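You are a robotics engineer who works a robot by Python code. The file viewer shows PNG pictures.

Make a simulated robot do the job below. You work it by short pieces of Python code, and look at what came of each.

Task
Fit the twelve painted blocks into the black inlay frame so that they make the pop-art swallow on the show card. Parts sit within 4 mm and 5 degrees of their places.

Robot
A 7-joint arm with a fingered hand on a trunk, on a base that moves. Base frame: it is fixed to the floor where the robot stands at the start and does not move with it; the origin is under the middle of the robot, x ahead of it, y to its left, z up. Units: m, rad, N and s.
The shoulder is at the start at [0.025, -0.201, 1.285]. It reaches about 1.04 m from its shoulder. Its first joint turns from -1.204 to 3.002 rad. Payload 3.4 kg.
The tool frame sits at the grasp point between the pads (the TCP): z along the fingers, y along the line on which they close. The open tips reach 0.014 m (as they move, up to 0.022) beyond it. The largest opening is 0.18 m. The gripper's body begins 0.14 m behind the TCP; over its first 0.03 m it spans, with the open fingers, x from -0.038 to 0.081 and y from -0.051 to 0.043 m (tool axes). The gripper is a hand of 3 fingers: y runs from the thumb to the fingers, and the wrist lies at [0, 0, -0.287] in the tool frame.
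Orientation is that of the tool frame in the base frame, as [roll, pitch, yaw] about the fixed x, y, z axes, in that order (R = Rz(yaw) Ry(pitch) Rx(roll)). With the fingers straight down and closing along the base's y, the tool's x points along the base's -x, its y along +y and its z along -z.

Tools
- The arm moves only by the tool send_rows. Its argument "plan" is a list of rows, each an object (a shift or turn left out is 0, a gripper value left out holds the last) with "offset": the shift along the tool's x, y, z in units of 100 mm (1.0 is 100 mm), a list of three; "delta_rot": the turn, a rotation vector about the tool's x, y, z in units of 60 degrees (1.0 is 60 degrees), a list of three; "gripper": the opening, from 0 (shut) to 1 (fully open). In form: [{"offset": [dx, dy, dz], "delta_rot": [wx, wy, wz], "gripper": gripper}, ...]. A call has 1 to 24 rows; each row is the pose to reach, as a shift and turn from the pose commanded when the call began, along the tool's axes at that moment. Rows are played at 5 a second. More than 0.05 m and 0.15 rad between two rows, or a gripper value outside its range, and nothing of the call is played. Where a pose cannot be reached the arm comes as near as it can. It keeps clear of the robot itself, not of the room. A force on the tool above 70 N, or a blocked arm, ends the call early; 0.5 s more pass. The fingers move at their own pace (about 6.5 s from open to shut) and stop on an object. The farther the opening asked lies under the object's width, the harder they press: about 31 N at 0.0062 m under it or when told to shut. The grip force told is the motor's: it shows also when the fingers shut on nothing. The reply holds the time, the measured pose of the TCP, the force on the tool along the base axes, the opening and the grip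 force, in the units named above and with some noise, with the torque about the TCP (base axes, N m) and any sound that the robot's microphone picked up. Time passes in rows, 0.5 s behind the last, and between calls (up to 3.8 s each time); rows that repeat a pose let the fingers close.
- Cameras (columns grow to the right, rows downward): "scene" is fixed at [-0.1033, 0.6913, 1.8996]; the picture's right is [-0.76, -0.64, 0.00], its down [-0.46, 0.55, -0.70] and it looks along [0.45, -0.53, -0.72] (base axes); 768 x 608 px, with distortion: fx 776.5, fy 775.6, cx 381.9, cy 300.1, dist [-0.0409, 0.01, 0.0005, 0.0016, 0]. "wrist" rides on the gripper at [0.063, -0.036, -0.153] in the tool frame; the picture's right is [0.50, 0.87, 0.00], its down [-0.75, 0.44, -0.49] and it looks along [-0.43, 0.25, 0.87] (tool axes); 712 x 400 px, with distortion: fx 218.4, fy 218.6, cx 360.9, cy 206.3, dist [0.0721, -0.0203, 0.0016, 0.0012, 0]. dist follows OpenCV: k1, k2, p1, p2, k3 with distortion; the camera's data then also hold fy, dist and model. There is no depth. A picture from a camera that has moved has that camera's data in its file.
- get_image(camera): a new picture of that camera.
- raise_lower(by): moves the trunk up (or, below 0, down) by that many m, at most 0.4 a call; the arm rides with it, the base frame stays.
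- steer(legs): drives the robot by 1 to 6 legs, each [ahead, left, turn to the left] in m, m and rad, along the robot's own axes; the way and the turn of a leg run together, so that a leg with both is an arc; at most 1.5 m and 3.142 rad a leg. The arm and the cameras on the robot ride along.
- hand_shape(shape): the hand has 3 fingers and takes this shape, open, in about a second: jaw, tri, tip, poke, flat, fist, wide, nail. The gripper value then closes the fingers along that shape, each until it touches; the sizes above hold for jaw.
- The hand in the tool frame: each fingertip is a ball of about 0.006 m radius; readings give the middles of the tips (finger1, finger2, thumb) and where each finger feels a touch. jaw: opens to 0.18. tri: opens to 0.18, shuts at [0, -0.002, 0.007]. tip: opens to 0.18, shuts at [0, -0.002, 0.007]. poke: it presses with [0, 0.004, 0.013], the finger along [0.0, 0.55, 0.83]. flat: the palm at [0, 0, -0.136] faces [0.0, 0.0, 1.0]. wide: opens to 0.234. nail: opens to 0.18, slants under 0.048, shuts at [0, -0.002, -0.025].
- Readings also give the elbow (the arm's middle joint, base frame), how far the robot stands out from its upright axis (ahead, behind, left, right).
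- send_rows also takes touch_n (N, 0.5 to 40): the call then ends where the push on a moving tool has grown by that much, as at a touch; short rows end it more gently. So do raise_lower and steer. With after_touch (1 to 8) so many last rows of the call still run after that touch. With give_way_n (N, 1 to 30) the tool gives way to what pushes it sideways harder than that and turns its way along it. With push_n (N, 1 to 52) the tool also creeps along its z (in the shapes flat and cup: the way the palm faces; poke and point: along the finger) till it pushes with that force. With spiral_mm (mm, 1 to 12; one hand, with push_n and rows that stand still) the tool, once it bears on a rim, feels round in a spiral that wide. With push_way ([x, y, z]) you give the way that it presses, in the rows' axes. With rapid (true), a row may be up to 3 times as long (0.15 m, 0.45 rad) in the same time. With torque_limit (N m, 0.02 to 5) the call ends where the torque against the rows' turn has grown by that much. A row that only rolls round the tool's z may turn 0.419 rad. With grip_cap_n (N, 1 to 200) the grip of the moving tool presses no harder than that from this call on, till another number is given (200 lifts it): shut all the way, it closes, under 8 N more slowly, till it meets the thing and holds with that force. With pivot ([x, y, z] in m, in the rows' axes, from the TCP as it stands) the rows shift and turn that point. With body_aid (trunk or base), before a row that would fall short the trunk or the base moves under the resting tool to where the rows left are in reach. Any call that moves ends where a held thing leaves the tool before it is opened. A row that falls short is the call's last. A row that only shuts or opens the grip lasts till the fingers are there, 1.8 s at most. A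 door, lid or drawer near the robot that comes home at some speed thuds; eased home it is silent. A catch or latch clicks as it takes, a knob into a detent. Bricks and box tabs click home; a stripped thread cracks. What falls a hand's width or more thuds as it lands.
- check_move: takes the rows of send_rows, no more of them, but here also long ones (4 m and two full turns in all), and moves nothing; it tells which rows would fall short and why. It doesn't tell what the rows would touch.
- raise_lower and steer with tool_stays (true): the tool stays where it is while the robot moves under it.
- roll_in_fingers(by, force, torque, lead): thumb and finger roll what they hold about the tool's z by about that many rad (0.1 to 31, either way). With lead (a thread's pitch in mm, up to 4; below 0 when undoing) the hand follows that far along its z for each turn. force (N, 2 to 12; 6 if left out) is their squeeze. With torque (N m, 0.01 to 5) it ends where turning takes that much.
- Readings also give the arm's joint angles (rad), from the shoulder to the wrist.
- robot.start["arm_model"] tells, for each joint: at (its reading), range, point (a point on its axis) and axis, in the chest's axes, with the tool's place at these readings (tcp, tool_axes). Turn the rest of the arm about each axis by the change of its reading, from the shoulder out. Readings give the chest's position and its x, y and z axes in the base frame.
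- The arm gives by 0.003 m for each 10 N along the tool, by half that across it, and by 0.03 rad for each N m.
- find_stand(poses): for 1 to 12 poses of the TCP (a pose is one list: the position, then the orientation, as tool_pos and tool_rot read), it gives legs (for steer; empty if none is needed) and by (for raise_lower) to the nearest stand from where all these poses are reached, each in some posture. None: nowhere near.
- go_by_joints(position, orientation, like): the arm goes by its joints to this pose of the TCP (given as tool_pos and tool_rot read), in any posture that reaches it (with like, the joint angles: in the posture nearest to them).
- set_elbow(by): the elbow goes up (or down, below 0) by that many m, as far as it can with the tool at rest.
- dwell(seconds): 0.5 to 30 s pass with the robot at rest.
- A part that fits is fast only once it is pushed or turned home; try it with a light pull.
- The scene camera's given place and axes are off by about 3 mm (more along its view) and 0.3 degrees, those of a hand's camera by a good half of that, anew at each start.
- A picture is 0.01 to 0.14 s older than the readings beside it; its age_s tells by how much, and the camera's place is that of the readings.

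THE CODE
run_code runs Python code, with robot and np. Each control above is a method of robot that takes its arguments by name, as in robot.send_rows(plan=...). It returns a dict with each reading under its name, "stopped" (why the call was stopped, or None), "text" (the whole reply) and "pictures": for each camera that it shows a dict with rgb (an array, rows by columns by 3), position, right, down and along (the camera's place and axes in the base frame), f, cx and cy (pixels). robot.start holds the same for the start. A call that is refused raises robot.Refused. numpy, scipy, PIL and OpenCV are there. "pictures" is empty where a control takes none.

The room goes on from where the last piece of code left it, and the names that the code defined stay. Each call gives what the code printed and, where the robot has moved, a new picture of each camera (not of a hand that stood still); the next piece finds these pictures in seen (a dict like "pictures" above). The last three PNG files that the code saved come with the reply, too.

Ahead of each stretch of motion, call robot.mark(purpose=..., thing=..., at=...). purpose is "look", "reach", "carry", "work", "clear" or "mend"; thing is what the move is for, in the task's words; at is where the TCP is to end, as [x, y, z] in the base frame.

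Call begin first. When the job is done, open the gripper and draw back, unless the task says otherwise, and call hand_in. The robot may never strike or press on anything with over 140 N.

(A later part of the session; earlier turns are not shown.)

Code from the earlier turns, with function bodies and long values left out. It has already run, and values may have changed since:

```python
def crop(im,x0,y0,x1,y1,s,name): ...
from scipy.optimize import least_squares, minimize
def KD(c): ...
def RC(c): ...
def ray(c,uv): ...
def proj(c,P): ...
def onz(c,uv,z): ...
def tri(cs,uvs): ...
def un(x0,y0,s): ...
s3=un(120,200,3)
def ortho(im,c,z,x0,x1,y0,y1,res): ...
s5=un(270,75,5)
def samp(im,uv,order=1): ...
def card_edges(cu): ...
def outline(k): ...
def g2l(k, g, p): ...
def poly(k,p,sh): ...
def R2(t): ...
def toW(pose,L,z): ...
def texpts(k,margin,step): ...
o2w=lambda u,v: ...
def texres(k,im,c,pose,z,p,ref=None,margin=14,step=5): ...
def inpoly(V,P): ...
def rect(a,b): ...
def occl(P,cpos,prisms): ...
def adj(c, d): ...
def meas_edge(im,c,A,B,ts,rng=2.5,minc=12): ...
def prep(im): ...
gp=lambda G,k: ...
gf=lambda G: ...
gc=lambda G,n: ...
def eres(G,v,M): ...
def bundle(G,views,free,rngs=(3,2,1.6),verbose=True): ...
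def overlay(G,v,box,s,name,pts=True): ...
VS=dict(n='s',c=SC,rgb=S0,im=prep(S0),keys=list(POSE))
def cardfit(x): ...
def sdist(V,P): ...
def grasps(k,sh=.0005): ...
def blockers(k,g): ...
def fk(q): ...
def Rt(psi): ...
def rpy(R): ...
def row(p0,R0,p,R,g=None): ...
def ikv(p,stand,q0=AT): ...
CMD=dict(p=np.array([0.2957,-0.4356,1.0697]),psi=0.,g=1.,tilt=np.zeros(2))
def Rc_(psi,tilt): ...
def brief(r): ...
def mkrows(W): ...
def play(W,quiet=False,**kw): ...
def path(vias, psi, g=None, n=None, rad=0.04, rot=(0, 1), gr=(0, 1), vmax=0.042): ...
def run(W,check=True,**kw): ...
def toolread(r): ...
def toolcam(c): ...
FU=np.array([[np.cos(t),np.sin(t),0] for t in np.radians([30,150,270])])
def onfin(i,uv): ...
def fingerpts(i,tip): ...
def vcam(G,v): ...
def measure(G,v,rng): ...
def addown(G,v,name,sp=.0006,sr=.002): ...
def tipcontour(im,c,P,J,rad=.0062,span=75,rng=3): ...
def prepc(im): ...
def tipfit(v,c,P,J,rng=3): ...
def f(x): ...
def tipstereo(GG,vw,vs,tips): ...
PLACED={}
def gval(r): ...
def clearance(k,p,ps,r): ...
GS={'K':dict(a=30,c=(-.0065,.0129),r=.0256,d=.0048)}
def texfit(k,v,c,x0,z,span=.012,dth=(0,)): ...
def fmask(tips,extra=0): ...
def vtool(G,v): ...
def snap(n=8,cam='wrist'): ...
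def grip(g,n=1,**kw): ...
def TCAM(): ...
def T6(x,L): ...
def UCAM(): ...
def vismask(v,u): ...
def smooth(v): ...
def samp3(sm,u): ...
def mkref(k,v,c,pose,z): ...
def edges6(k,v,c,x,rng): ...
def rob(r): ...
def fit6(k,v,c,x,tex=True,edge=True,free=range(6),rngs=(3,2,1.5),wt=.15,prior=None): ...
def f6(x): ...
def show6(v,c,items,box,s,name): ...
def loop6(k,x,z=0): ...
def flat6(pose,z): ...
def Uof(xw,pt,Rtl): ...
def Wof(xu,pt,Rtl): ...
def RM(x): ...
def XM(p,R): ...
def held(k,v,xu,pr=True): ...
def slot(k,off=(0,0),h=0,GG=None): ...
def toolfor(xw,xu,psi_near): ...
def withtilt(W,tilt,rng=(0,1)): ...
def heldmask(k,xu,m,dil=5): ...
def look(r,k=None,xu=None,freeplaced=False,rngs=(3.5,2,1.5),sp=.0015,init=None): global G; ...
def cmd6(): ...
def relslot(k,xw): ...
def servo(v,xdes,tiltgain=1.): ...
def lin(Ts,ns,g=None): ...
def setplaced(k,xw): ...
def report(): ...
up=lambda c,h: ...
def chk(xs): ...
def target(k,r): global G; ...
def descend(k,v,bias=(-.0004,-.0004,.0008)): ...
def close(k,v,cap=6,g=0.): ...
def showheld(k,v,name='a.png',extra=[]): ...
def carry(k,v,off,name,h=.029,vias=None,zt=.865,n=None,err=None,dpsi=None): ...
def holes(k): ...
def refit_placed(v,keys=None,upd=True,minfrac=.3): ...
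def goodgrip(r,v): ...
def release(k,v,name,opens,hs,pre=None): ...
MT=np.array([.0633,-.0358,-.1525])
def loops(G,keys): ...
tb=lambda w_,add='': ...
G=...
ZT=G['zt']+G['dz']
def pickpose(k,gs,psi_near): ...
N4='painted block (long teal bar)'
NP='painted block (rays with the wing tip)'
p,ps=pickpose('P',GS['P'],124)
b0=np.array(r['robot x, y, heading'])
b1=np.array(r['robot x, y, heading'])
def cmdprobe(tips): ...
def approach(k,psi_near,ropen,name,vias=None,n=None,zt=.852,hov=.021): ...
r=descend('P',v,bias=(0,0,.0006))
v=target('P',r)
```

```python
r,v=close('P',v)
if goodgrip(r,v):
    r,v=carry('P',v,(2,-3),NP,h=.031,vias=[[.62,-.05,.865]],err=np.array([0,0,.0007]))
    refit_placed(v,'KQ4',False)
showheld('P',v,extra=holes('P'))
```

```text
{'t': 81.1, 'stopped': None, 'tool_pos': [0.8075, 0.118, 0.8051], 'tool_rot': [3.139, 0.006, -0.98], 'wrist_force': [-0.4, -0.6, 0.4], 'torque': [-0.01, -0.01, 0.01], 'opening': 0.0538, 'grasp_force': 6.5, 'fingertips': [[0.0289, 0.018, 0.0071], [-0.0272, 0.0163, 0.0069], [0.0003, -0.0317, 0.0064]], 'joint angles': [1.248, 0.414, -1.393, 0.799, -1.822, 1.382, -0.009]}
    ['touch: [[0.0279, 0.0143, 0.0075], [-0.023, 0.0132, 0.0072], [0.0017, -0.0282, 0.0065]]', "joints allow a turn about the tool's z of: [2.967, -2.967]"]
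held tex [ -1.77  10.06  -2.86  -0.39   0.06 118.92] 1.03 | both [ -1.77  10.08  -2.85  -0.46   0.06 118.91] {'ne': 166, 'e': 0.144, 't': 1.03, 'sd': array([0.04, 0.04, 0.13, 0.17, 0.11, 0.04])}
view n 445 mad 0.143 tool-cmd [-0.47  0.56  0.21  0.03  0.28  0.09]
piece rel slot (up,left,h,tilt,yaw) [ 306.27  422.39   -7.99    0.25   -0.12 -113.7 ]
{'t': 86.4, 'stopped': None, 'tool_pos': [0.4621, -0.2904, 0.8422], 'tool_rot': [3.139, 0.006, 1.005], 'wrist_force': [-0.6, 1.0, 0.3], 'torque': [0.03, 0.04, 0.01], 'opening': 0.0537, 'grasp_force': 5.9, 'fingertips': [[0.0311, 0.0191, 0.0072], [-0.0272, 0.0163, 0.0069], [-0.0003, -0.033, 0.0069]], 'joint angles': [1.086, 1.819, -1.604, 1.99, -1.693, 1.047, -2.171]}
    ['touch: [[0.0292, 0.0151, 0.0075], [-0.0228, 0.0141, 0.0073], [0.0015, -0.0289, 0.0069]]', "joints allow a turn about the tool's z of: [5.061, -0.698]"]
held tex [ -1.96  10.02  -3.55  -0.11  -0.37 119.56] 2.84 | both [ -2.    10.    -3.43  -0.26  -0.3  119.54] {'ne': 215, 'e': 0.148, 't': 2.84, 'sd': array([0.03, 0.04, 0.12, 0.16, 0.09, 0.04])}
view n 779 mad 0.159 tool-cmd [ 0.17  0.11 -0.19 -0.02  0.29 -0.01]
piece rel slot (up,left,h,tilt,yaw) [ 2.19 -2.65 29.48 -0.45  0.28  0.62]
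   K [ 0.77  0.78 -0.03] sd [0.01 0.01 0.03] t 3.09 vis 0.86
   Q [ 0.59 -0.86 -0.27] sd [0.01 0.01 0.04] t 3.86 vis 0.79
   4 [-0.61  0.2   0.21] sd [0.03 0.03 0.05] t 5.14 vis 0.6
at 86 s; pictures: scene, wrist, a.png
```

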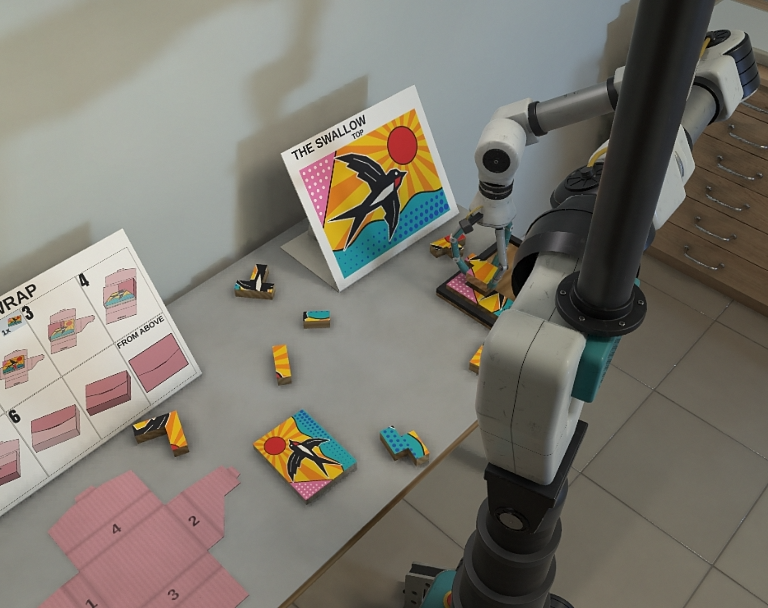

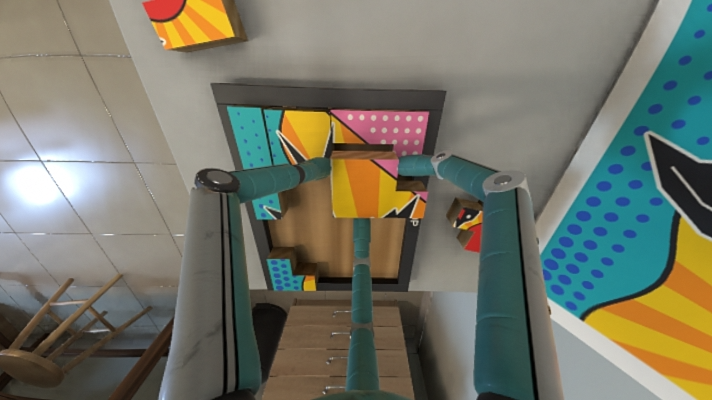

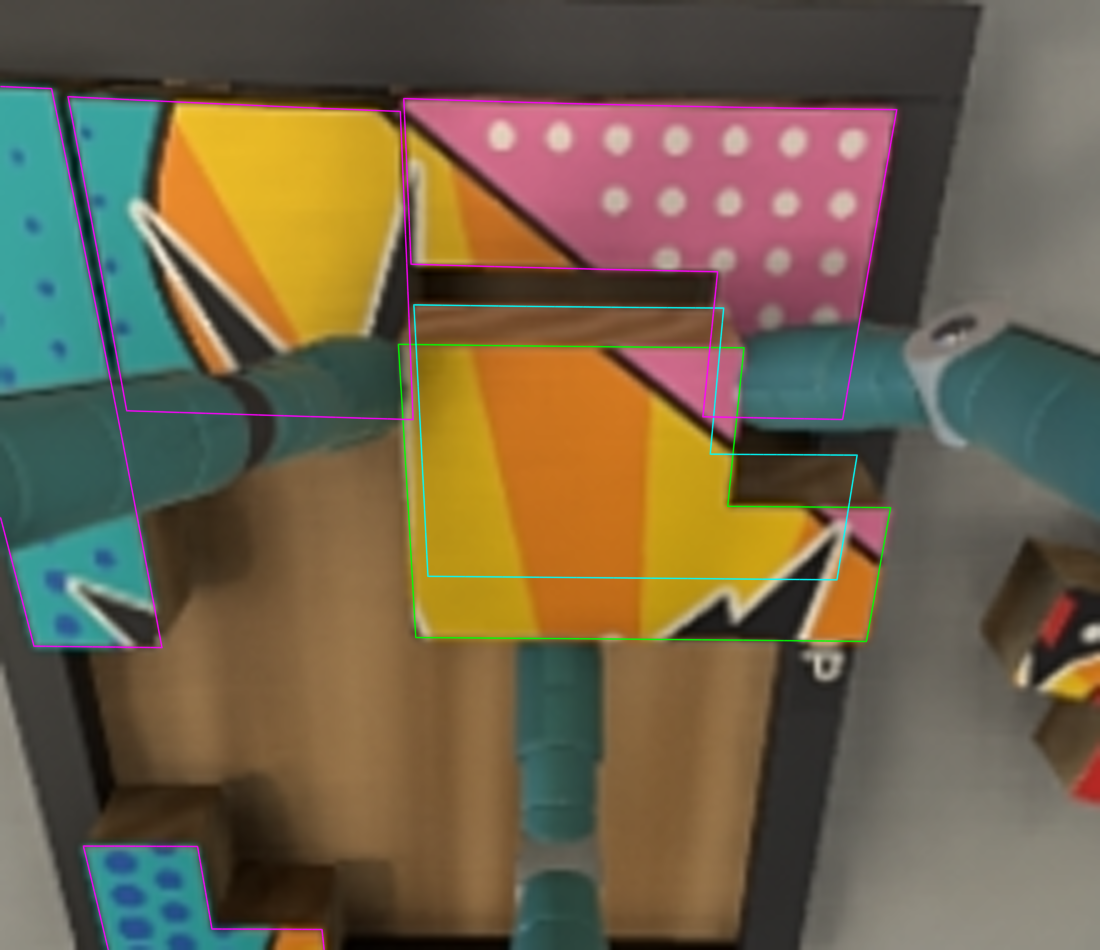

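```python
HB=.0217
def slotb(k,off,h,tilt=(0,0),yaw=0):
    x=slot(k,off,h);x[3:5]=R2(x[5])@np.radians(tilt);x[5]+=np.radians(yaw);x[:3]+=RM(x)@[0,0,HB]-np.array([0,0,HB]);return x
def gaps(k,xw):
    B=loop6(k,xw,-HB);f=gf(G);s=slot(k);b=T6(xw,np.array([[0,0,-HB]]))[0]
    print(' bottom centre',(R2(-f[2])@(b-s[:3])[:2]*1000).round(2),'h',round((b[2]+HB-ZT)*1000,2))
    for i in range(len(B)):
        a,c=B[i],B[(i+1)%len(B)];ln=np.linalg.norm(c-a);P=a+np.linspace(.004/ln,1-.004/ln,12)[:,None]*(c-a);d=R2(-f[2])@(c-a)[:2]/ln;side={(1,0):'up',(-1,0):'down',(0,1):'left',(0,-1):'right'}[(int(round(d[1])),int(round(-d[0])))];o=[]
        for j in list(PLACED)+['F']:
            sd=-sdist(toW(f,rect(G['ia'],G['ib']),0)[:,:2],P[:,:2]) if j=='F' else sdist(toW(gp(G,j),poly(j,.026,G['sh']),0)[:,:2],P[:,:2])
            m=sd<.0045
            if m.sum()>=2: o.append('%s gap %.1f z %.1f'%(j,sd.min()*1000,(P[m,2].min()-(G['zr'] if j=='F' else ZT))*1000))
        if o: print('  ',side,o)
r=run(lin([servo(v,slotb('P',(2.2,-2),.0275,(0,-4))),servo(v,slotb('P',(2,-1.8),.0215,(0,-4)))],[2,2]),touch_n=3)
v=look(r,'P',v['xu']);gaps('P',v['xw'])
```

```text
{'t': 87.7, 'stopped': None, 'tool_pos': [0.4599, -0.2887, 0.8342], 'tool_rot': [3.079, -0.041, 0.998], 'wrist_force': [-0.1, -0.6, 0.2], 'torque': [0.01, -0.01, 0.01], 'opening': 0.0538, 'grasp_force': 6.4, 'fingertips': [[0.0311, 0.0191, 0.0072], [-0.0267, 0.0156, 0.0065], [-0.0003, -0.033, 0.0069]], 'joint angles': [1.073, 1.857, -1.639, 2.03, -1.747, 0.935, -2.135]}
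    ['touch: [[0.0292, 0.0158, 0.0065], [-0.0235, 0.0128, 0.0069], [0.0017, -0.0291, 0.0069]]', "joints allow a turn about the tool's z of: [5.061, -0.873]"]
held tex [ -1.91   9.86  -3.12  -0.65  -0.02 119.35] 2.79 | both [ -1.93   9.84  -3.07  -0.69   0.01 119.34] {'ne': 213, 'e': 0.128, 't': 2.79, 'sd': array([0.03, 0.04, 0.11, 0.15, 0.09, 0.04])}
view n 788 mad 0.158 tool-cmd [ 0.26 -0.25  0.95  0.13  0.24  0.07]
piece rel slot (up,left,h,tilt,yaw) [ 0.39 -2.12 22.91  0.64 -3.82 -0.09]
 bottom centre [ 1.83 -1.88] h 22.96
   left ['K gap 3.3 z -0.4']
   down ['Q gap 2.0 z -1.0']
   up ['F gap -1.0 z 15.2']
   left ['K gap 3.4 z 2.7']
   up ['K gap -0.5 z 2.5']
at 88 s; pictures: scene, wrist
```

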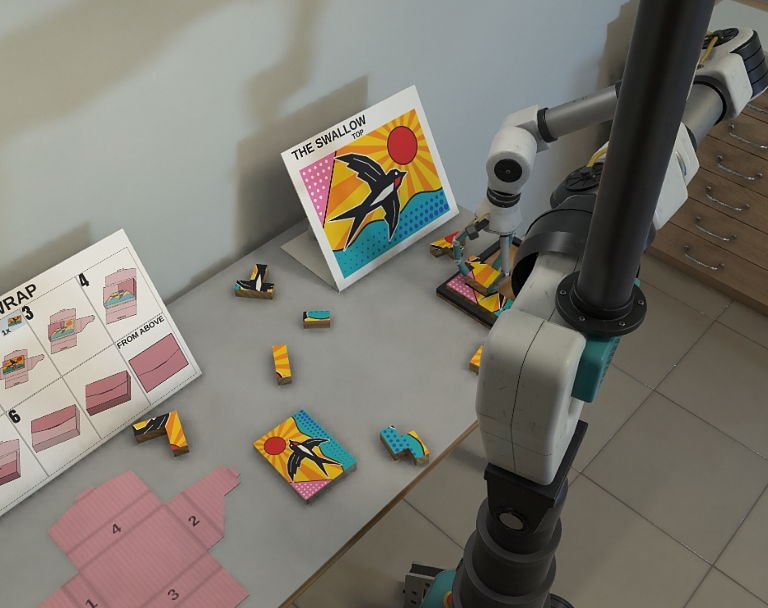

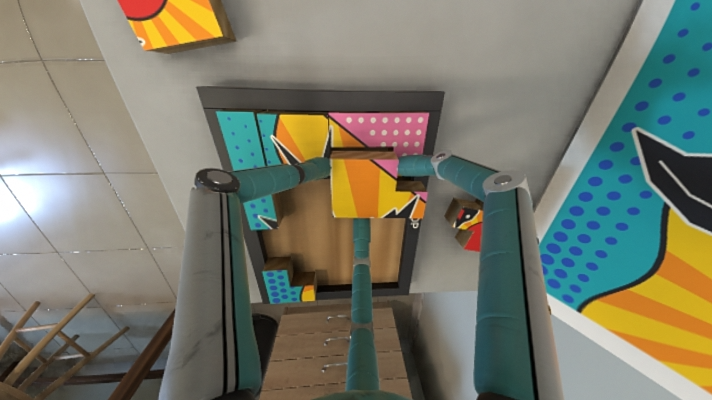

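```python
r=run(lin([servo(v,slotb('P',(-.9,-1.5),.0212,(0,-4))),servo(v,slotb('P',(-1,-1),.017,(0,-2))),servo(v,slotb('P',(-1.1,.4),.012))],[2,2,2]),touch_n=3)
v=look(r,'P',v['xu'],freeplaced=True);refit_placed(v,'KQ4');gaps('P',v['xw']);showheld('P',v,extra=holes('P'))
```

```text
{'t': 89.4, 'stopped': None, 'tool_pos': [0.459, -0.2867, 0.825], 'tool_rot': [3.128, 0.0, 0.997], 'wrist_force': [0.1, -0.6, 0.9], 'torque': [0.02, 0.03, 0.0], 'opening': 0.0538, 'grasp_force': 6.5, 'fingertips': [[0.0311, 0.0191, 0.0072], [-0.0267, 0.0156, 0.0065], [-0.0003, -0.033, 0.0069]], 'joint angles': [1.061, 1.801, -1.63, 1.99, -1.73, 0.993, -2.131]}
    ['touch: [[0.0289, 0.015, 0.0069], [-0.0222, 0.0128, 0.0066], [0.002, -0.0292, 0.0078]]', "joints allow a turn about the tool's z of: [5.061, -0.873]"]
held tex [ -1.91   9.87  -3.18  -0.45  -0.04 119.37] 2.72 | both [ -1.92   9.87  -3.15  -0.48  -0.03 119.37] {'ne': 180, 'e': 0.13, 't': 2.72, 'sd': array([0.03, 0.04, 0.12, 0.16, 0.1 , 0.04])}
view n 702 mad 0.132 tool-cmd [-0.45 -0.18  1.26  0.05 -0.01 -0.01]
piece rel slot (up,left,h,tilt,yaw) [-1.84  0.38 12.3  -0.2  -0.41 -0.06]
   K [ 0.67  0.59 -0.1 ] sd [0.02 0.01 0.03] t 3.04 vis 0.73
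   Q [-0.9  -0.83 -0.42] sd [0.01 0.02 0.06] t 3.51 vis 0.6
   4 [-0.78  0.2   0.13] sd [0.03 0.03 0.05] t 4.96 vis 0.63
 bottom centre [-1.69  0.31] h 12.3
   left ['K gap 0.9 z -9.7']
   down ['Q gap -0.1 z -9.7']
   up ['F gap 2.5 z 2.2']
   left ['K gap 0.9 z -9.2']
   up ['K gap 2.9 z -9.4']
at 89 s; pictures: scene, wrist, a.png
```

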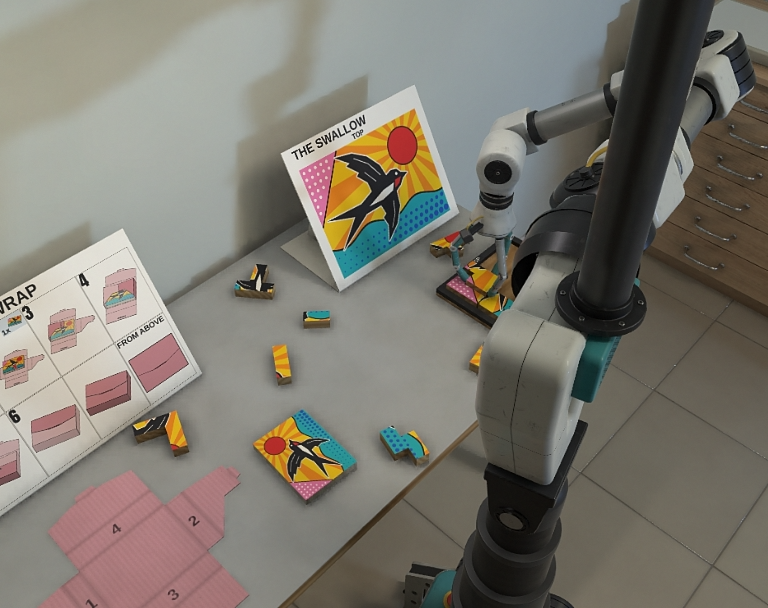

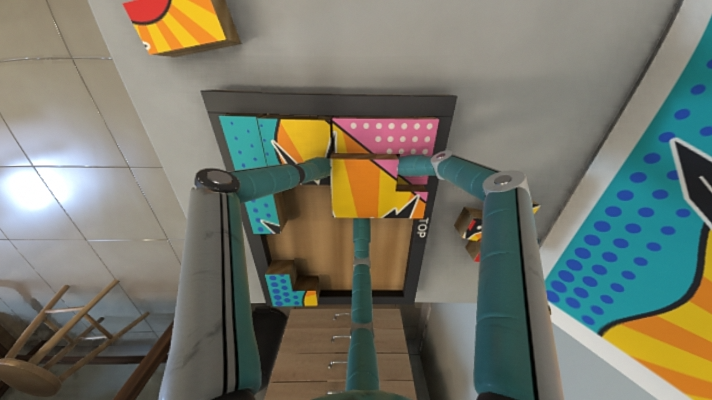

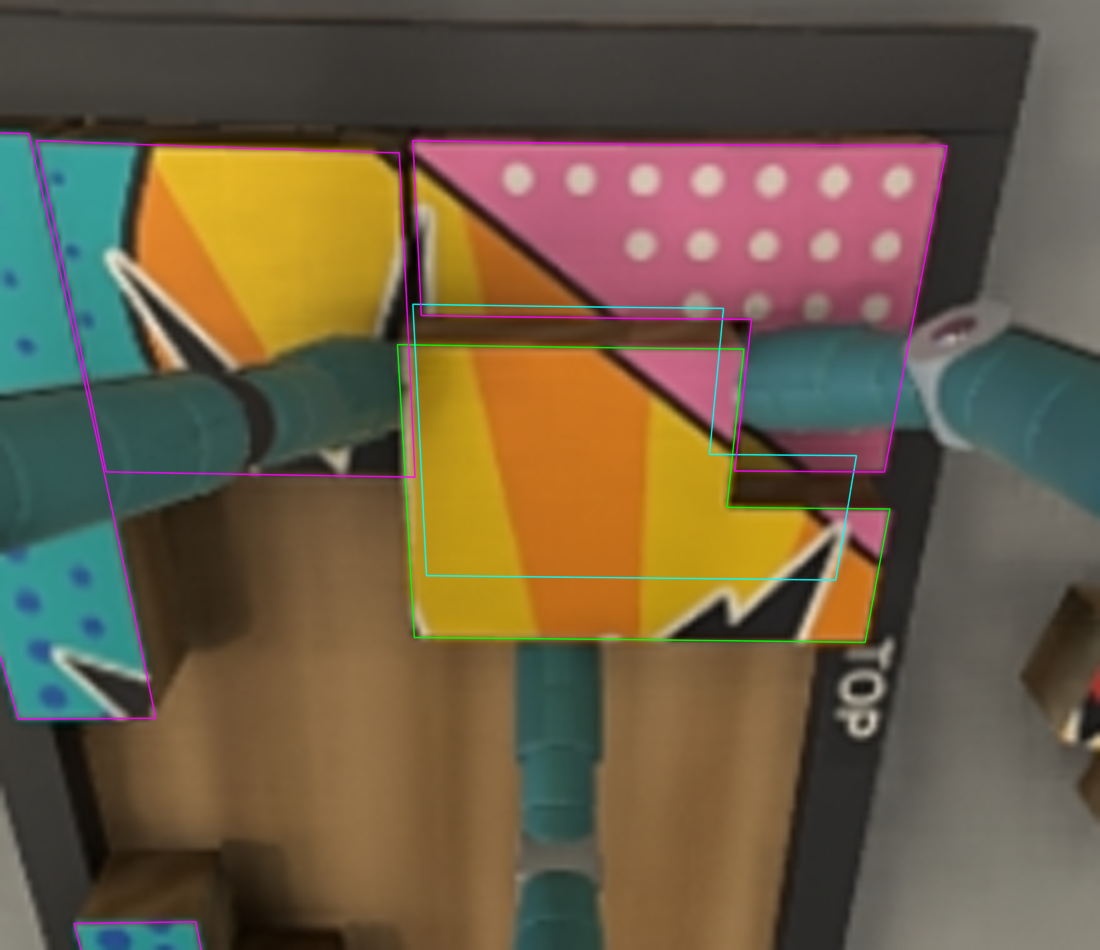

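```python
r=run(lin([servo(v,slotb('P',(0,1.1),.011))],[2]))
v=look(r,'P',v['xu']);gaps('P',v['xw'])
if relslot('P',v['xw'])[0]<.0002:
    r,v=release('P',v,NP,[.062,.071],[0,0,.005,.014])
overlay(G,v,(200,40,520,310),4,'a.png')
```

```text
{'t': 90.3, 'stopped': None, 'tool_pos': [0.4609, -0.2875, 0.8236], 'tool_rot': [3.135, 0.003, 0.998], 'wrist_force': [-1.1, -0.7, 2.2], 'torque': [0.06, 0.08, 0.03], 'opening': 0.0542, 'grasp_force': 5.8, 'fingertips': [[0.0305, 0.018, 0.0068], [-0.0267, 0.0156, 0.0065], [-0.0003, -0.033, 0.0069]], 'joint angles': [1.059, 1.794, -1.627, 1.977, -1.719, 0.998, -2.138]}
    ['touch: [[0.029, 0.0149, 0.0082], [-0.0232, 0.0127, 0.0066], [0.0004, -0.0309, 0.0085]]', "joints allow a turn about the tool's z of: [5.061, -0.698]"]
held tex [ -1.85   9.72  -3.01  -0.97   0.15 119.28] 2.92 | both [ -1.86   9.71  -3.    -0.94   0.15 119.28] {'ne': 177, 'e': 0.134, 't': 2.92, 'sd': array([0.03, 0.04, 0.12, 0.15, 0.09, 0.04])}
view n 727 mad 0.17 tool-cmd [-0.24 -0.59  2.05 -0.   -0.04 -0.07]
piece rel slot (up,left,h,tilt,yaw) [ 0.06  0.72 11.95  0.33  0.28 -0.14]
 bottom centre [-0.05  0.85] h 11.95
   left ['K gap 0.4 z -9.7']
   down ['Q gap 1.6 z -9.6']
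   up ['F gap 0.8 z 1.2']
   left ['K gap 0.4 z -9.9']
   up ['K gap 1.3 z -9.8']
{'t': 92.4, 'stopped': None, 'tool_pos': [0.4603, -0.2862, 0.8367], 'tool_rot': [3.135, 0.001, 0.998], 'wrist_force': [-0.1, 0.1, -0.5], 'torque': [0.01, -0.01, -0.01], 'opening': 0.0708, 'grasp_force': 0.0, 'fingertips': [[0.0373, 0.0211, 0.0079], [-0.0358, 0.0211, 0.0071], [0.0001, -0.0426, 0.0082]], 'joint angles': [1.065, 1.812, -1.604, 1.993, -1.705, 1.025, -2.147]}
    ["joints allow a turn about the tool's z of: [5.061, -0.698]"]
view n 936 mad 0.159 tool-cmd [-0.15 -0.39 -0.15  0.1   0.01 -0.05]
   K [ 0.87  0.65 -0.1 ] sd [0.01 0.01 0.02] t 2.86 vis 0.82
   Q [-0.71 -0.73 -0.37] sd [0.01 0.01 0.04] t 3.38 vis 0.62
   L [-0.52 -0.84  0.02] sd [0.02 0.03 0.08] t 5.6 vis 1.0
   4 [-0.74  0.22  0.17] sd [0.03 0.03 0.05] t 5.12 vis 0.64
   P [0.1  1.37 0.12] sd [0.01 0.01 0.03] t 2.98 vis 1.0
at 92 s; pictures: scene, wrist, a.png
```

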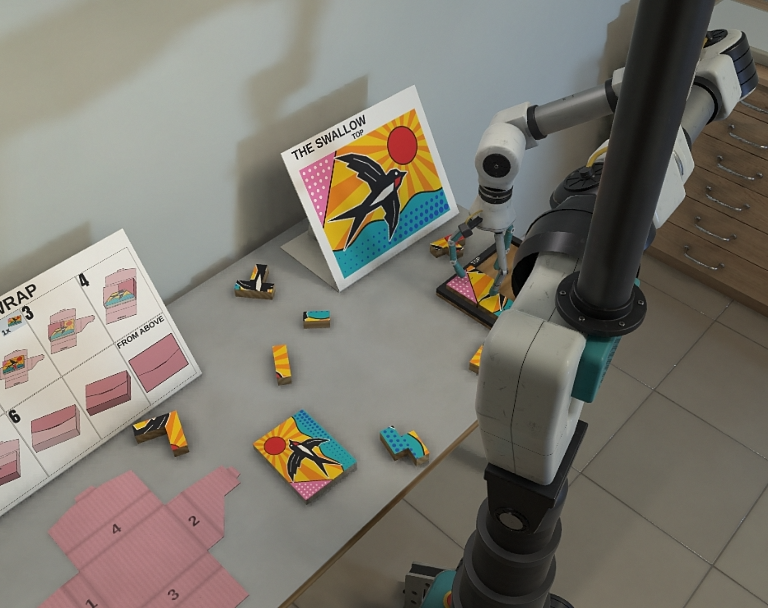

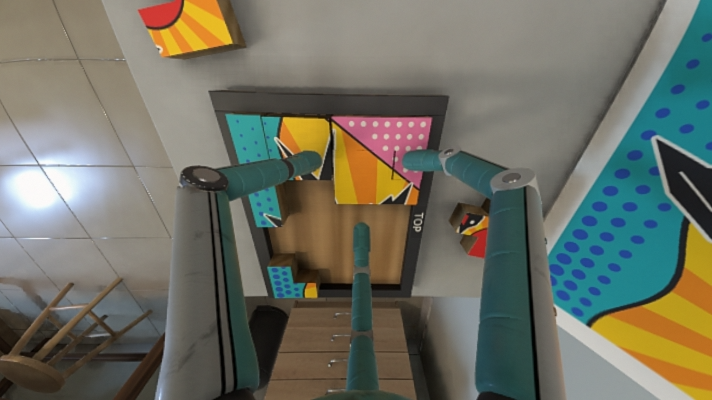

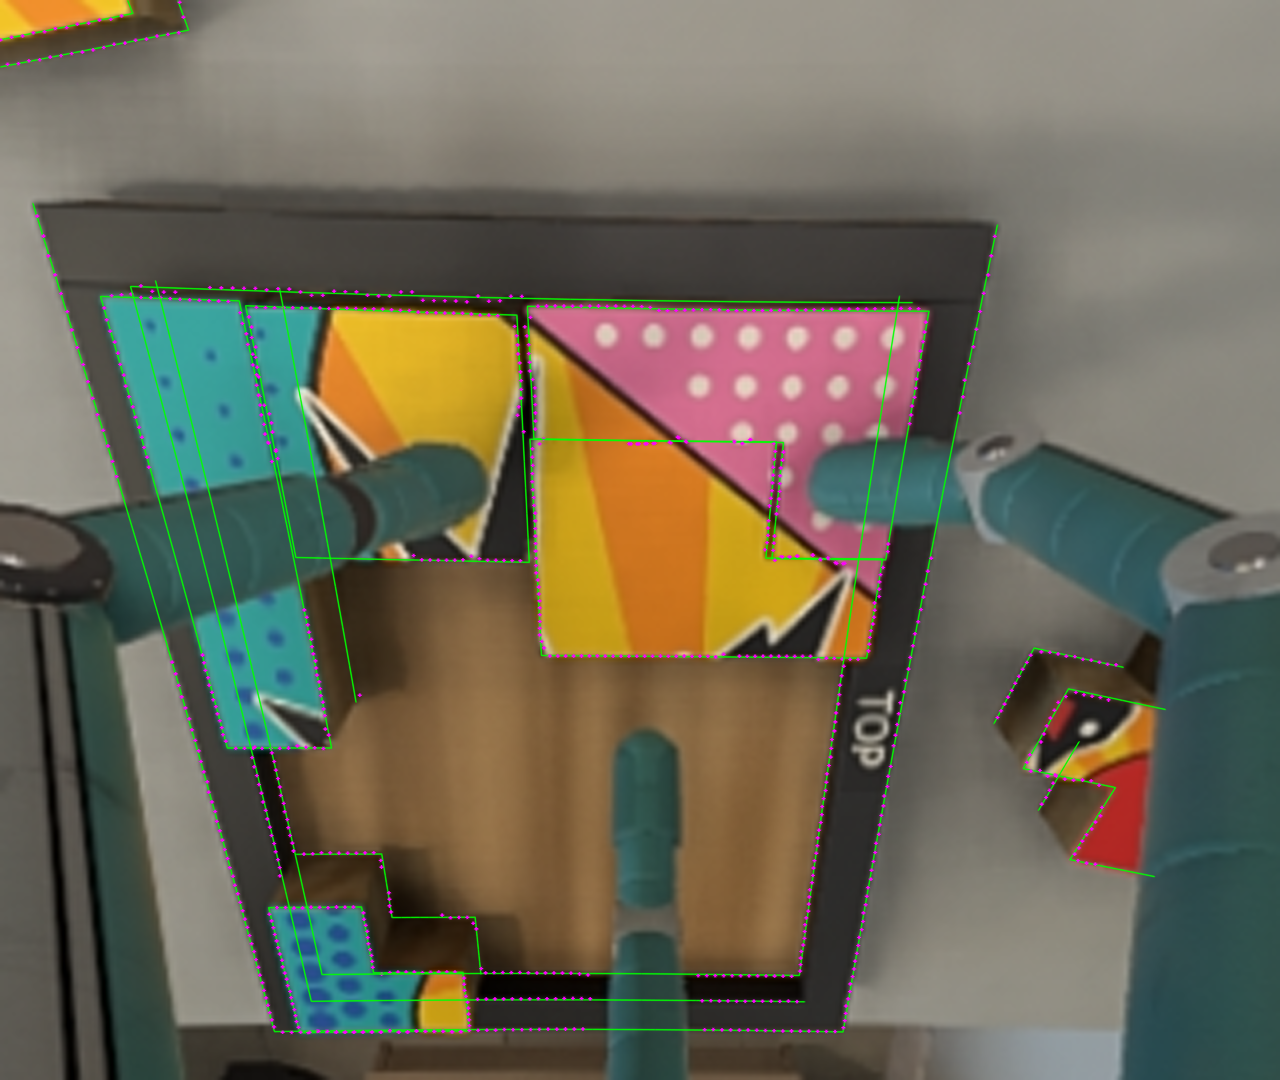

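```python
GS['T']=dict(a=30,c=(0,-.0092),r=.0256,d=.0062)
NT='painted block (T with the belly)'
r=approach('T',213,.034,NT,vias=[[.60,-.05,.856],[.72,.005,.856]])
v=target('T',r)
r=descend('T',v,bias=(0,0,.0004));v=target('T',r)
overlay(G,v,(0,0,712,400),2.4,'a.png')
```

```text
[0.8169 0.0003 0.8025] 212.66139976081314 {'T': array([3.8, 3.8, 8. ]), 'F': array([384.6, 325.8, 361.5])}
{'t': 96.8, 'stopped': None, 'tool_pos': [0.8163, 0.0008, 0.822], 'tool_rot': [-3.14, 0.002, 0.576], 'wrist_force': [-0.6, -0.2, -0.2], 'torque': [-0.02, 0.01, 0.02], 'opening': 0.0551, 'grasp_force': 0.0, 'fingertips': [[0.0287, 0.0174, 0.0067], [-0.0304, 0.0175, 0.0073], [0.0001, -0.0345, 0.0068]], 'joint angles': [1.269, 0.639, -1.421, 0.909, -1.752, 1.381, -1.674]}
    ["joints allow a turn about the tool's z of: [4.712, -1.222]"]
view n 398 mad 0.126 tool-cmd [-1.37  0.28 -0.84 -0.05 -0.    0.24]
piece moved [ 0.04  0.04  0.    0.    0.   -0.25] {'ne': 212, 'e': 0.112, 't': 0, 'sd': array([0.06, 0.07, 0.  , 0.  , 0.  , 0.13])}
tool-goal [-1.45  0.22 20.16 -0.05 -0.    0.5 ]
{'t': 98.3, 'stopped': None, 'tool_pos': [0.8175, 0.0008, 0.8016], 'tool_rot': [-3.14, 0.003, 0.566], 'wrist_force': [0.5, 0.7, -0.8], 'torque': [-0.01, 0.0, 0.0], 'opening': 0.0551, 'grasp_force': 0.1, 'fingertips': [[0.0287, 0.0174, 0.0067], [-0.0304, 0.0175, 0.0073], [0.0001, -0.0345, 0.0068]], 'joint angles': [1.244, 0.614, -1.422, 0.862, -1.754, 1.349, -1.688]}
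    ["joints allow a turn about the tool's z of: [4.712, -1.222]"]
view n 352 mad 0.127 tool-cmd [-1.    1.13 -0.26 -0.01  0.12  0.23]
piece moved [-0.02 -0.02  0.    0.    0.    0.04] {'ne': 230, 'e': 0.142, 't': 0, 'sd': array([0.06, 0.06, 0.  , 0.  , 0.  , 0.11])}
tool-goal [ 0.39  0.86  0.18 -0.01  0.12 -0.05]
at 98 s; pictures: scene, wrist, a.png
```

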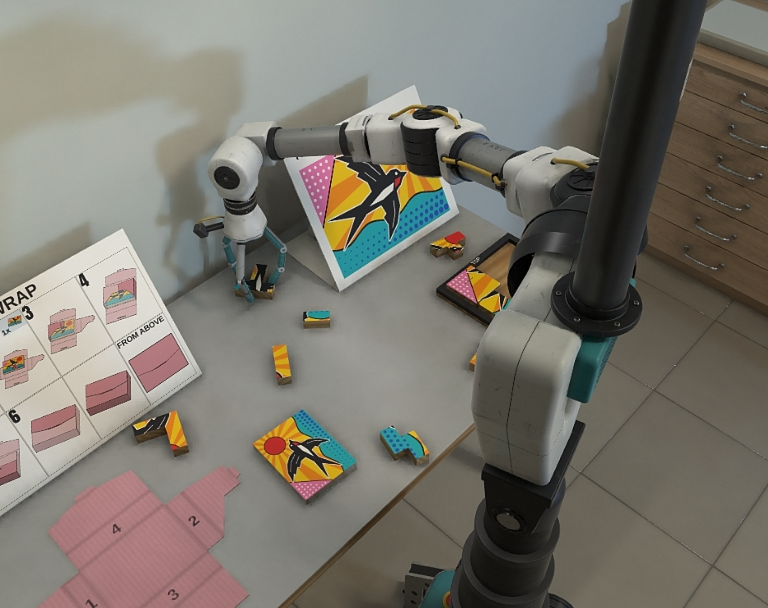

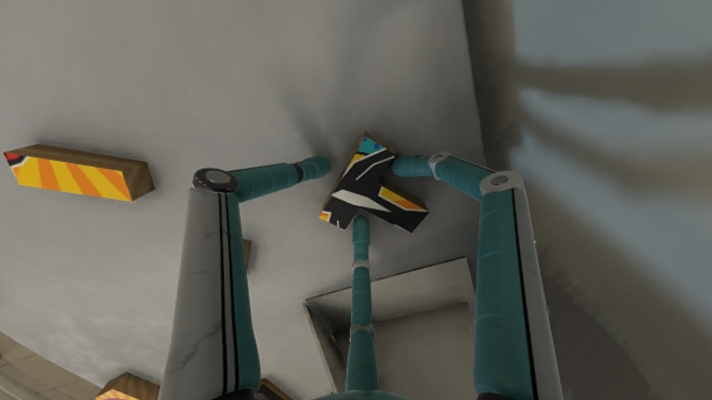

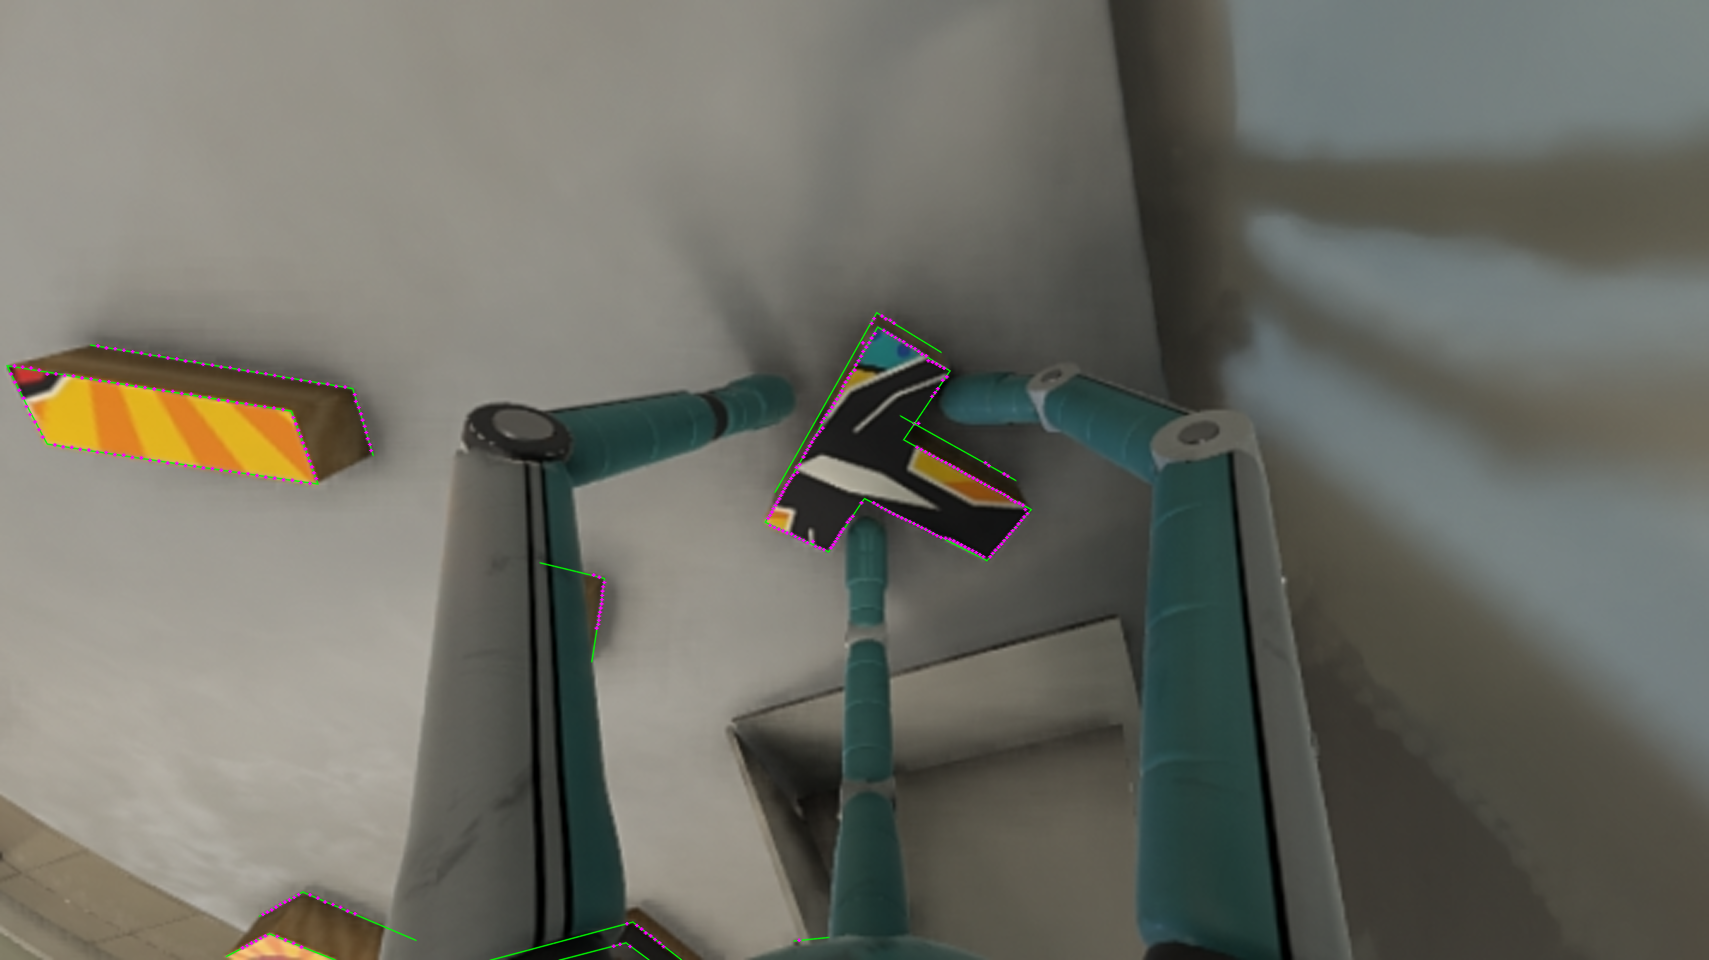

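```python
cs=vcam(G,VS);cb=onz(cs,[s5(345,1085),s5(948,688)],G['z0']);cb2=onz(cs,[(0,516),s3(246,520)],G['z0'])
def cardpts(cb,back=.152,h=.264):
    d=cb[1]-cb[0];n=np.array([-d[1],d[0],0])/np.linalg.norm(d);a,b=np.meshgrid(np.linspace(0,1,60),np.linspace(0,1,60))
    return cb[0]+a.reshape(-1,1)*d+b.reshape(-1,1)*(n*back+[0,0,h])
d2=cb2[1]-cb2[0];n2=np.array([-d2[1],d2[0],0])/np.linalg.norm(d2);q=least_squares(lambda x:proj(cs,(cb2[1]+n2*x[0]+[0,0,x[1]])[None])[0]-[122,229],[.15,.26]);print(cb2,q.x,q.fun)
from scipy.spatial import cKDTree
OBS=cKDTree(np.r_[cardpts(cb),cardpts(cb2,*q.x)])
def cardclear(W):
    best=(9,)
    for i,x in enumerate(W):
        R=Rt(x[3]);rr=x[4]*.09+.0066;S_=[(MT+[.005,-.003,-.01],.027),([0,0,-.15],.052),([0,0,-.22],.05),([0,0,-.287],.07)]+[(q,.012) for j in range(3) for q in fingerpts(j,FU[j]*max(rr,.025)+[0,0,.007])]
        for j,(q,rad) in enumerate(S_): best=min(best,(round(OBS.query(x[:3]+R@q)[0]-rad,3),i,j))
    return best
_run=run
def run(W,**kw):
    cl=cardclear(W)
    if cl[0]<.06: print('card clearance',cl)
    if cl[0]<.018: raise RuntimeError('too near a card')
    return _run(W,**kw)
def carry(k,v,off,name,h=.029,vias=None,zt=.865,n=None,err=None,dpsi=None):
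    if dpsi is None: dpsi=-relslot(k,v['xw'])[5]
    T=toolfor(slot(k,off,h),v['xu'],CMD['psi']+dpsi);T[:3]-=np.zeros(3) if err is None else err
    robot.mark(purpose='carry',thing=name,at=toolfor(slot(k),v['xu'],0)[:3].tolist())
    vi=[np.r_[CMD['p'][:2],zt]]+(vias or [])+[np.r_[T[:2],zt],T[:3]]
    W=path(vi,T[5],n=n,rad=.04,rot=(.15,.93),vmax=.036);r=None
    if len(W)>24:
        W2=path(vi,CMD['psi'],n=24,rad=.04,vmax=.046)
        if len(W2)==24:
            W2[:,3]=CMD['psi']+(T[5]-CMD['psi'])*np.clip((np.arange(1,25)/24-.15)/.78,0,1)
            try: r=run(W2)
            except robot.Refused as e: print('refused',e)
    if r is None: r=run(withtilt(W,T[3:5],(.15,.9)))
    v=look(r,k,v['xu']);return r,v
r,v=close('T',v,7)
if goodgrip(r,v):
    r,v=carry('T',v,(-2,-3.5),NT,h=.031,vias=[[.70,.0,.865],[.59,-.06,.865]],dpsi=np.radians(-216))
    refit_placed(v,'KQ4P',False);gaps('T',v['xw'])
showheld('T',v,extra=holes('T'))
```

```text
[[0.7609 0.6153 0.7802]
 [0.7375 0.2123 0.7802]] [0.1513 0.2592] [ 0. -0.]
{'t': 100.4, 'stopped': None, 'tool_pos': [0.8175, 0.0007, 0.8015], 'tool_rot': [-3.14, 0.003, 0.566], 'wrist_force': [-0.3, 0.0, 0.0], 'torque': [-0.01, 0.0, 0.02], 'opening': 0.0313, 'grasp_force': 4.2, 'fingertips': [[0.0173, 0.0108, 0.007], [-0.0167, 0.0119, 0.007], [-0.0001, -0.023, 0.0074]], 'joint angles': [1.244, 0.616, -1.422, 0.862, -1.754, 1.349, -1.688]}
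    ['mean force: [-0.15, -0.07, 0.13]', 'touch: [[0.015, 0.0085, 0.0076], [-0.0144, 0.0076, 0.0064], [0.0, -0.0191, 0.0073]]', "joints allow a turn about the tool's z of: [4.712, -1.222]"]
{'t': 100.7, 'stopped': None, 'tool_pos': [0.8175, 0.0006, 0.8015], 'tool_rot': [-3.14, 0.003, 0.566], 'wrist_force': [-0.8, 0.8, -0.3], 'torque': [0.0, 0.04, -0.02], 'opening': 0.0319, 'grasp_force': 5.2, 'fingertips': [[0.0173, 0.0108, 0.007], [-0.0167, 0.0119, 0.007], [-0.0005, -0.0248, 0.0072]], 'joint angles': [1.244, 0.616, -1.422, 0.862, -1.754, 1.349, -1.688]}
    ['mean force: [0.05, 0.03, -0.01]', 'touch: [[0.0152, 0.0093, 0.0075], [-0.014, 0.0075, 0.0069], [0.0003, -0.0189, 0.0071]]', "joints allow a turn about the tool's z of: [4.712, -1.222]"]
held tex [-0.97  9.17 -0.69 -0.21 -0.38 -0.  ] 1.75 | both [-0.96  9.18 -0.72 -0.22 -0.41 -0.01] {'ne': 190, 'e': 0.15, 't': 1.75, 'sd': array([0.04, 0.03, 0.11, 0.05, 0.12, 0.03])}
view n 157 mad 0.13 tool-cmd [-1.42  1.07 -0.93 -0.    0.16  0.24]
piece rel slot (up,left,h,tilt,yaw) [ 382.06  352.86   -8.59   -0.07    0.62 -144.11]
card clearance (0.048, 2, 9)
Traceback (most recent call last):
  File "code53", line 37, in <module>
    r,v=carry('T',v,(-2,-3.5),NT,h=.031,vias=[[.70,.0,.865],[.59,-.06,.865]],dpsi=np.radians(-216))
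        ~~~~~^^^^^^^^^^^^^^^^^^^^^^^^^^^^^^^^^^^^^^^^^^^^^^^^^^^^^^^^^^^^^^^^^^^^^^^^^^^^^^^^^^^^^^
  File "code53", line 31, in carry
    try: r=run(W2)
           ~~~^^^^
  File "code53", line 20, in run
    return _run(W,**kw)
  File "code11", line 42, in run
    if 'every row is in reach' not in c['text']: raise RuntimeError(c['text'])
                                                 ^^^^^^^^^^^^^^^^^^^^^^^^^^^^^
RuntimeError: would fall short: row 20, 21, 22, 23, 24 (row 20: joint 7 at its end (1 is at the shoulder); short by 0.008 m and 1.71 rad; another posture of the arm reaches the last pose; with body_aid the robot looks for a place from which the rows are in reach)
fingertips at the last pose, as now bent (base frame): [[0.401, -0.336, 0.835], [0.436, -0.338, 0.835], [0.417, -0.372, 0.835]]
at 101 s; pictures: scene, wrist
```

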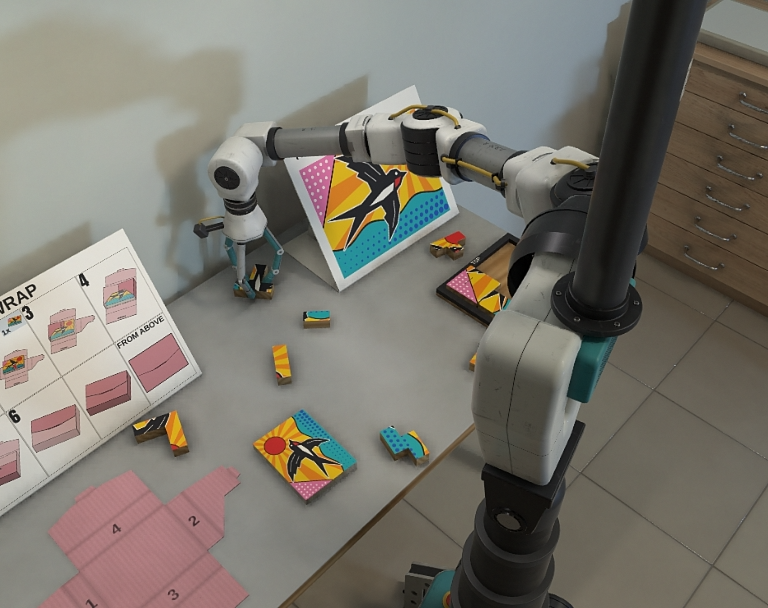

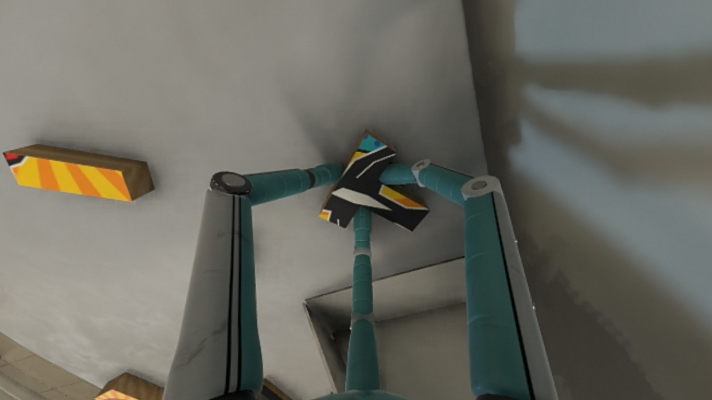

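```python
def mkrows(W):
    R0=Rc_(CMD['psi'],CMD['tilt']);out=[]
    for x in W:
        d=row(CMD['p'],R0,x[:3],Rc_(x[3],x[5:7] if len(x)>5 else CMD['tilt']),np.clip(x[4],0,1));rv=np.array(d['delta_rot'])*np.radians(60);dz=-(x[3]-CMD['psi'])
        if abs(dz)>2 and rv[2]*dz<0: d['delta_rot']=(rv*(1-2*np.pi/np.linalg.norm(rv))/np.radians(60)).tolist()
        out.append(d)
    return out
r,v=carry('T',v,(-2,-3.5),NT,h=.031,vias=[[.70,.0,.865],[.59,-.06,.865]],dpsi=np.radians(-216))
refit_placed(v,'KQ4P',False);gaps('T',v['xw'])
showheld('T',v,extra=holes('T'))
```

```text
card clearance (0.048, 2, 9)
refused row 5 steps farther than a row can; nothing moved
card clearance (0.048, 3, 9)
{'t': 104.7, 'stopped': None, 'tool_pos': [0.5727, -0.0859, 0.8654], 'tool_rot': [3.137, 0.009, -1.127], 'wrist_force': [0.5, -0.4, 0.4], 'torque': [-0.03, 0.0, 0.0], 'opening': 0.0331, 'grasp_force': 5.3, 'fingertips': [[0.0173, 0.0103, 0.0075], [-0.0167, 0.0103, 0.0074], [-0.0005, -0.0248, 0.0072]], 'joint angles': [1.131, 1.26, -1.377, 1.918, -1.778, 1.393, 0.421]}
    ['touch: [[0.0157, 0.0083, 0.0072], [-0.0147, 0.007, 0.0071], [-0.0003, -0.0202, 0.0068]]', "joints allow a turn about the tool's z of: [2.618, -3.316]"]
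{'t': 109.2, 'stopped': None, 'tool_pos': [0.4162, -0.3474, 0.8412], 'tool_rot': [3.135, -0.01, 3.082], 'wrist_force': [-0.6, 0.3, -0.5], 'torque': [0.01, -0.01, 0.01], 'opening': 0.0331, 'grasp_force': 5.1, 'fingertips': [[0.0173, 0.0103, 0.0075], [-0.0167, 0.0103, 0.0074], [-0.0005, -0.0248, 0.0072]], 'joint angles': [1.012, 1.965, -1.649, 1.946, -1.581, 0.929, 1.805]}
    ['touch: [[0.0159, 0.0062, 0.0074], [-0.0157, 0.0071, 0.0069], [0.0002, -0.0194, 0.0073]]', "joints allow a turn about the tool's z of: [1.222, -4.712]"]
held tex [-1.23  8.41 -0.57  0.1   0.24  0.65] 2.99 | both [-1.21  8.42 -0.6   0.1   0.22  0.65] {'ne': 190, 'e': 0.141, 't': 2.99, 'sd': array([0.03, 0.02, 0.08, 0.05, 0.1 , 0.02])}
view n 926 mad 0.134 tool-cmd [-0.75 -0.06  0.51  0.41  0.21  0.06]
piece rel slot (up,left,h,tilt,yaw) [-3.01 -4.36 31.69  0.71  0.86  0.72]
   K [ 0.92  0.87 -0.14] sd [0.02 0.02 0.04] t 6.95 vis 0.98
   Q [-0.74 -0.74  0.65] sd [0.03 0.09 0.26] t 3.67 vis 0.33
   4 [-0.89  0.2   0.46] sd [0.03 0.02 0.05] t 8.99 vis 0.61
   P [ 0.18  1.27 -0.62] sd [0.04 0.05 0.15] t 5.63 vis 0.59
 bottom centre [-3.34 -4.09] h 31.69
   left ['Q gap 3.8 z 10.5']
at 109 s; pictures: scene, wrist, a.png
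```

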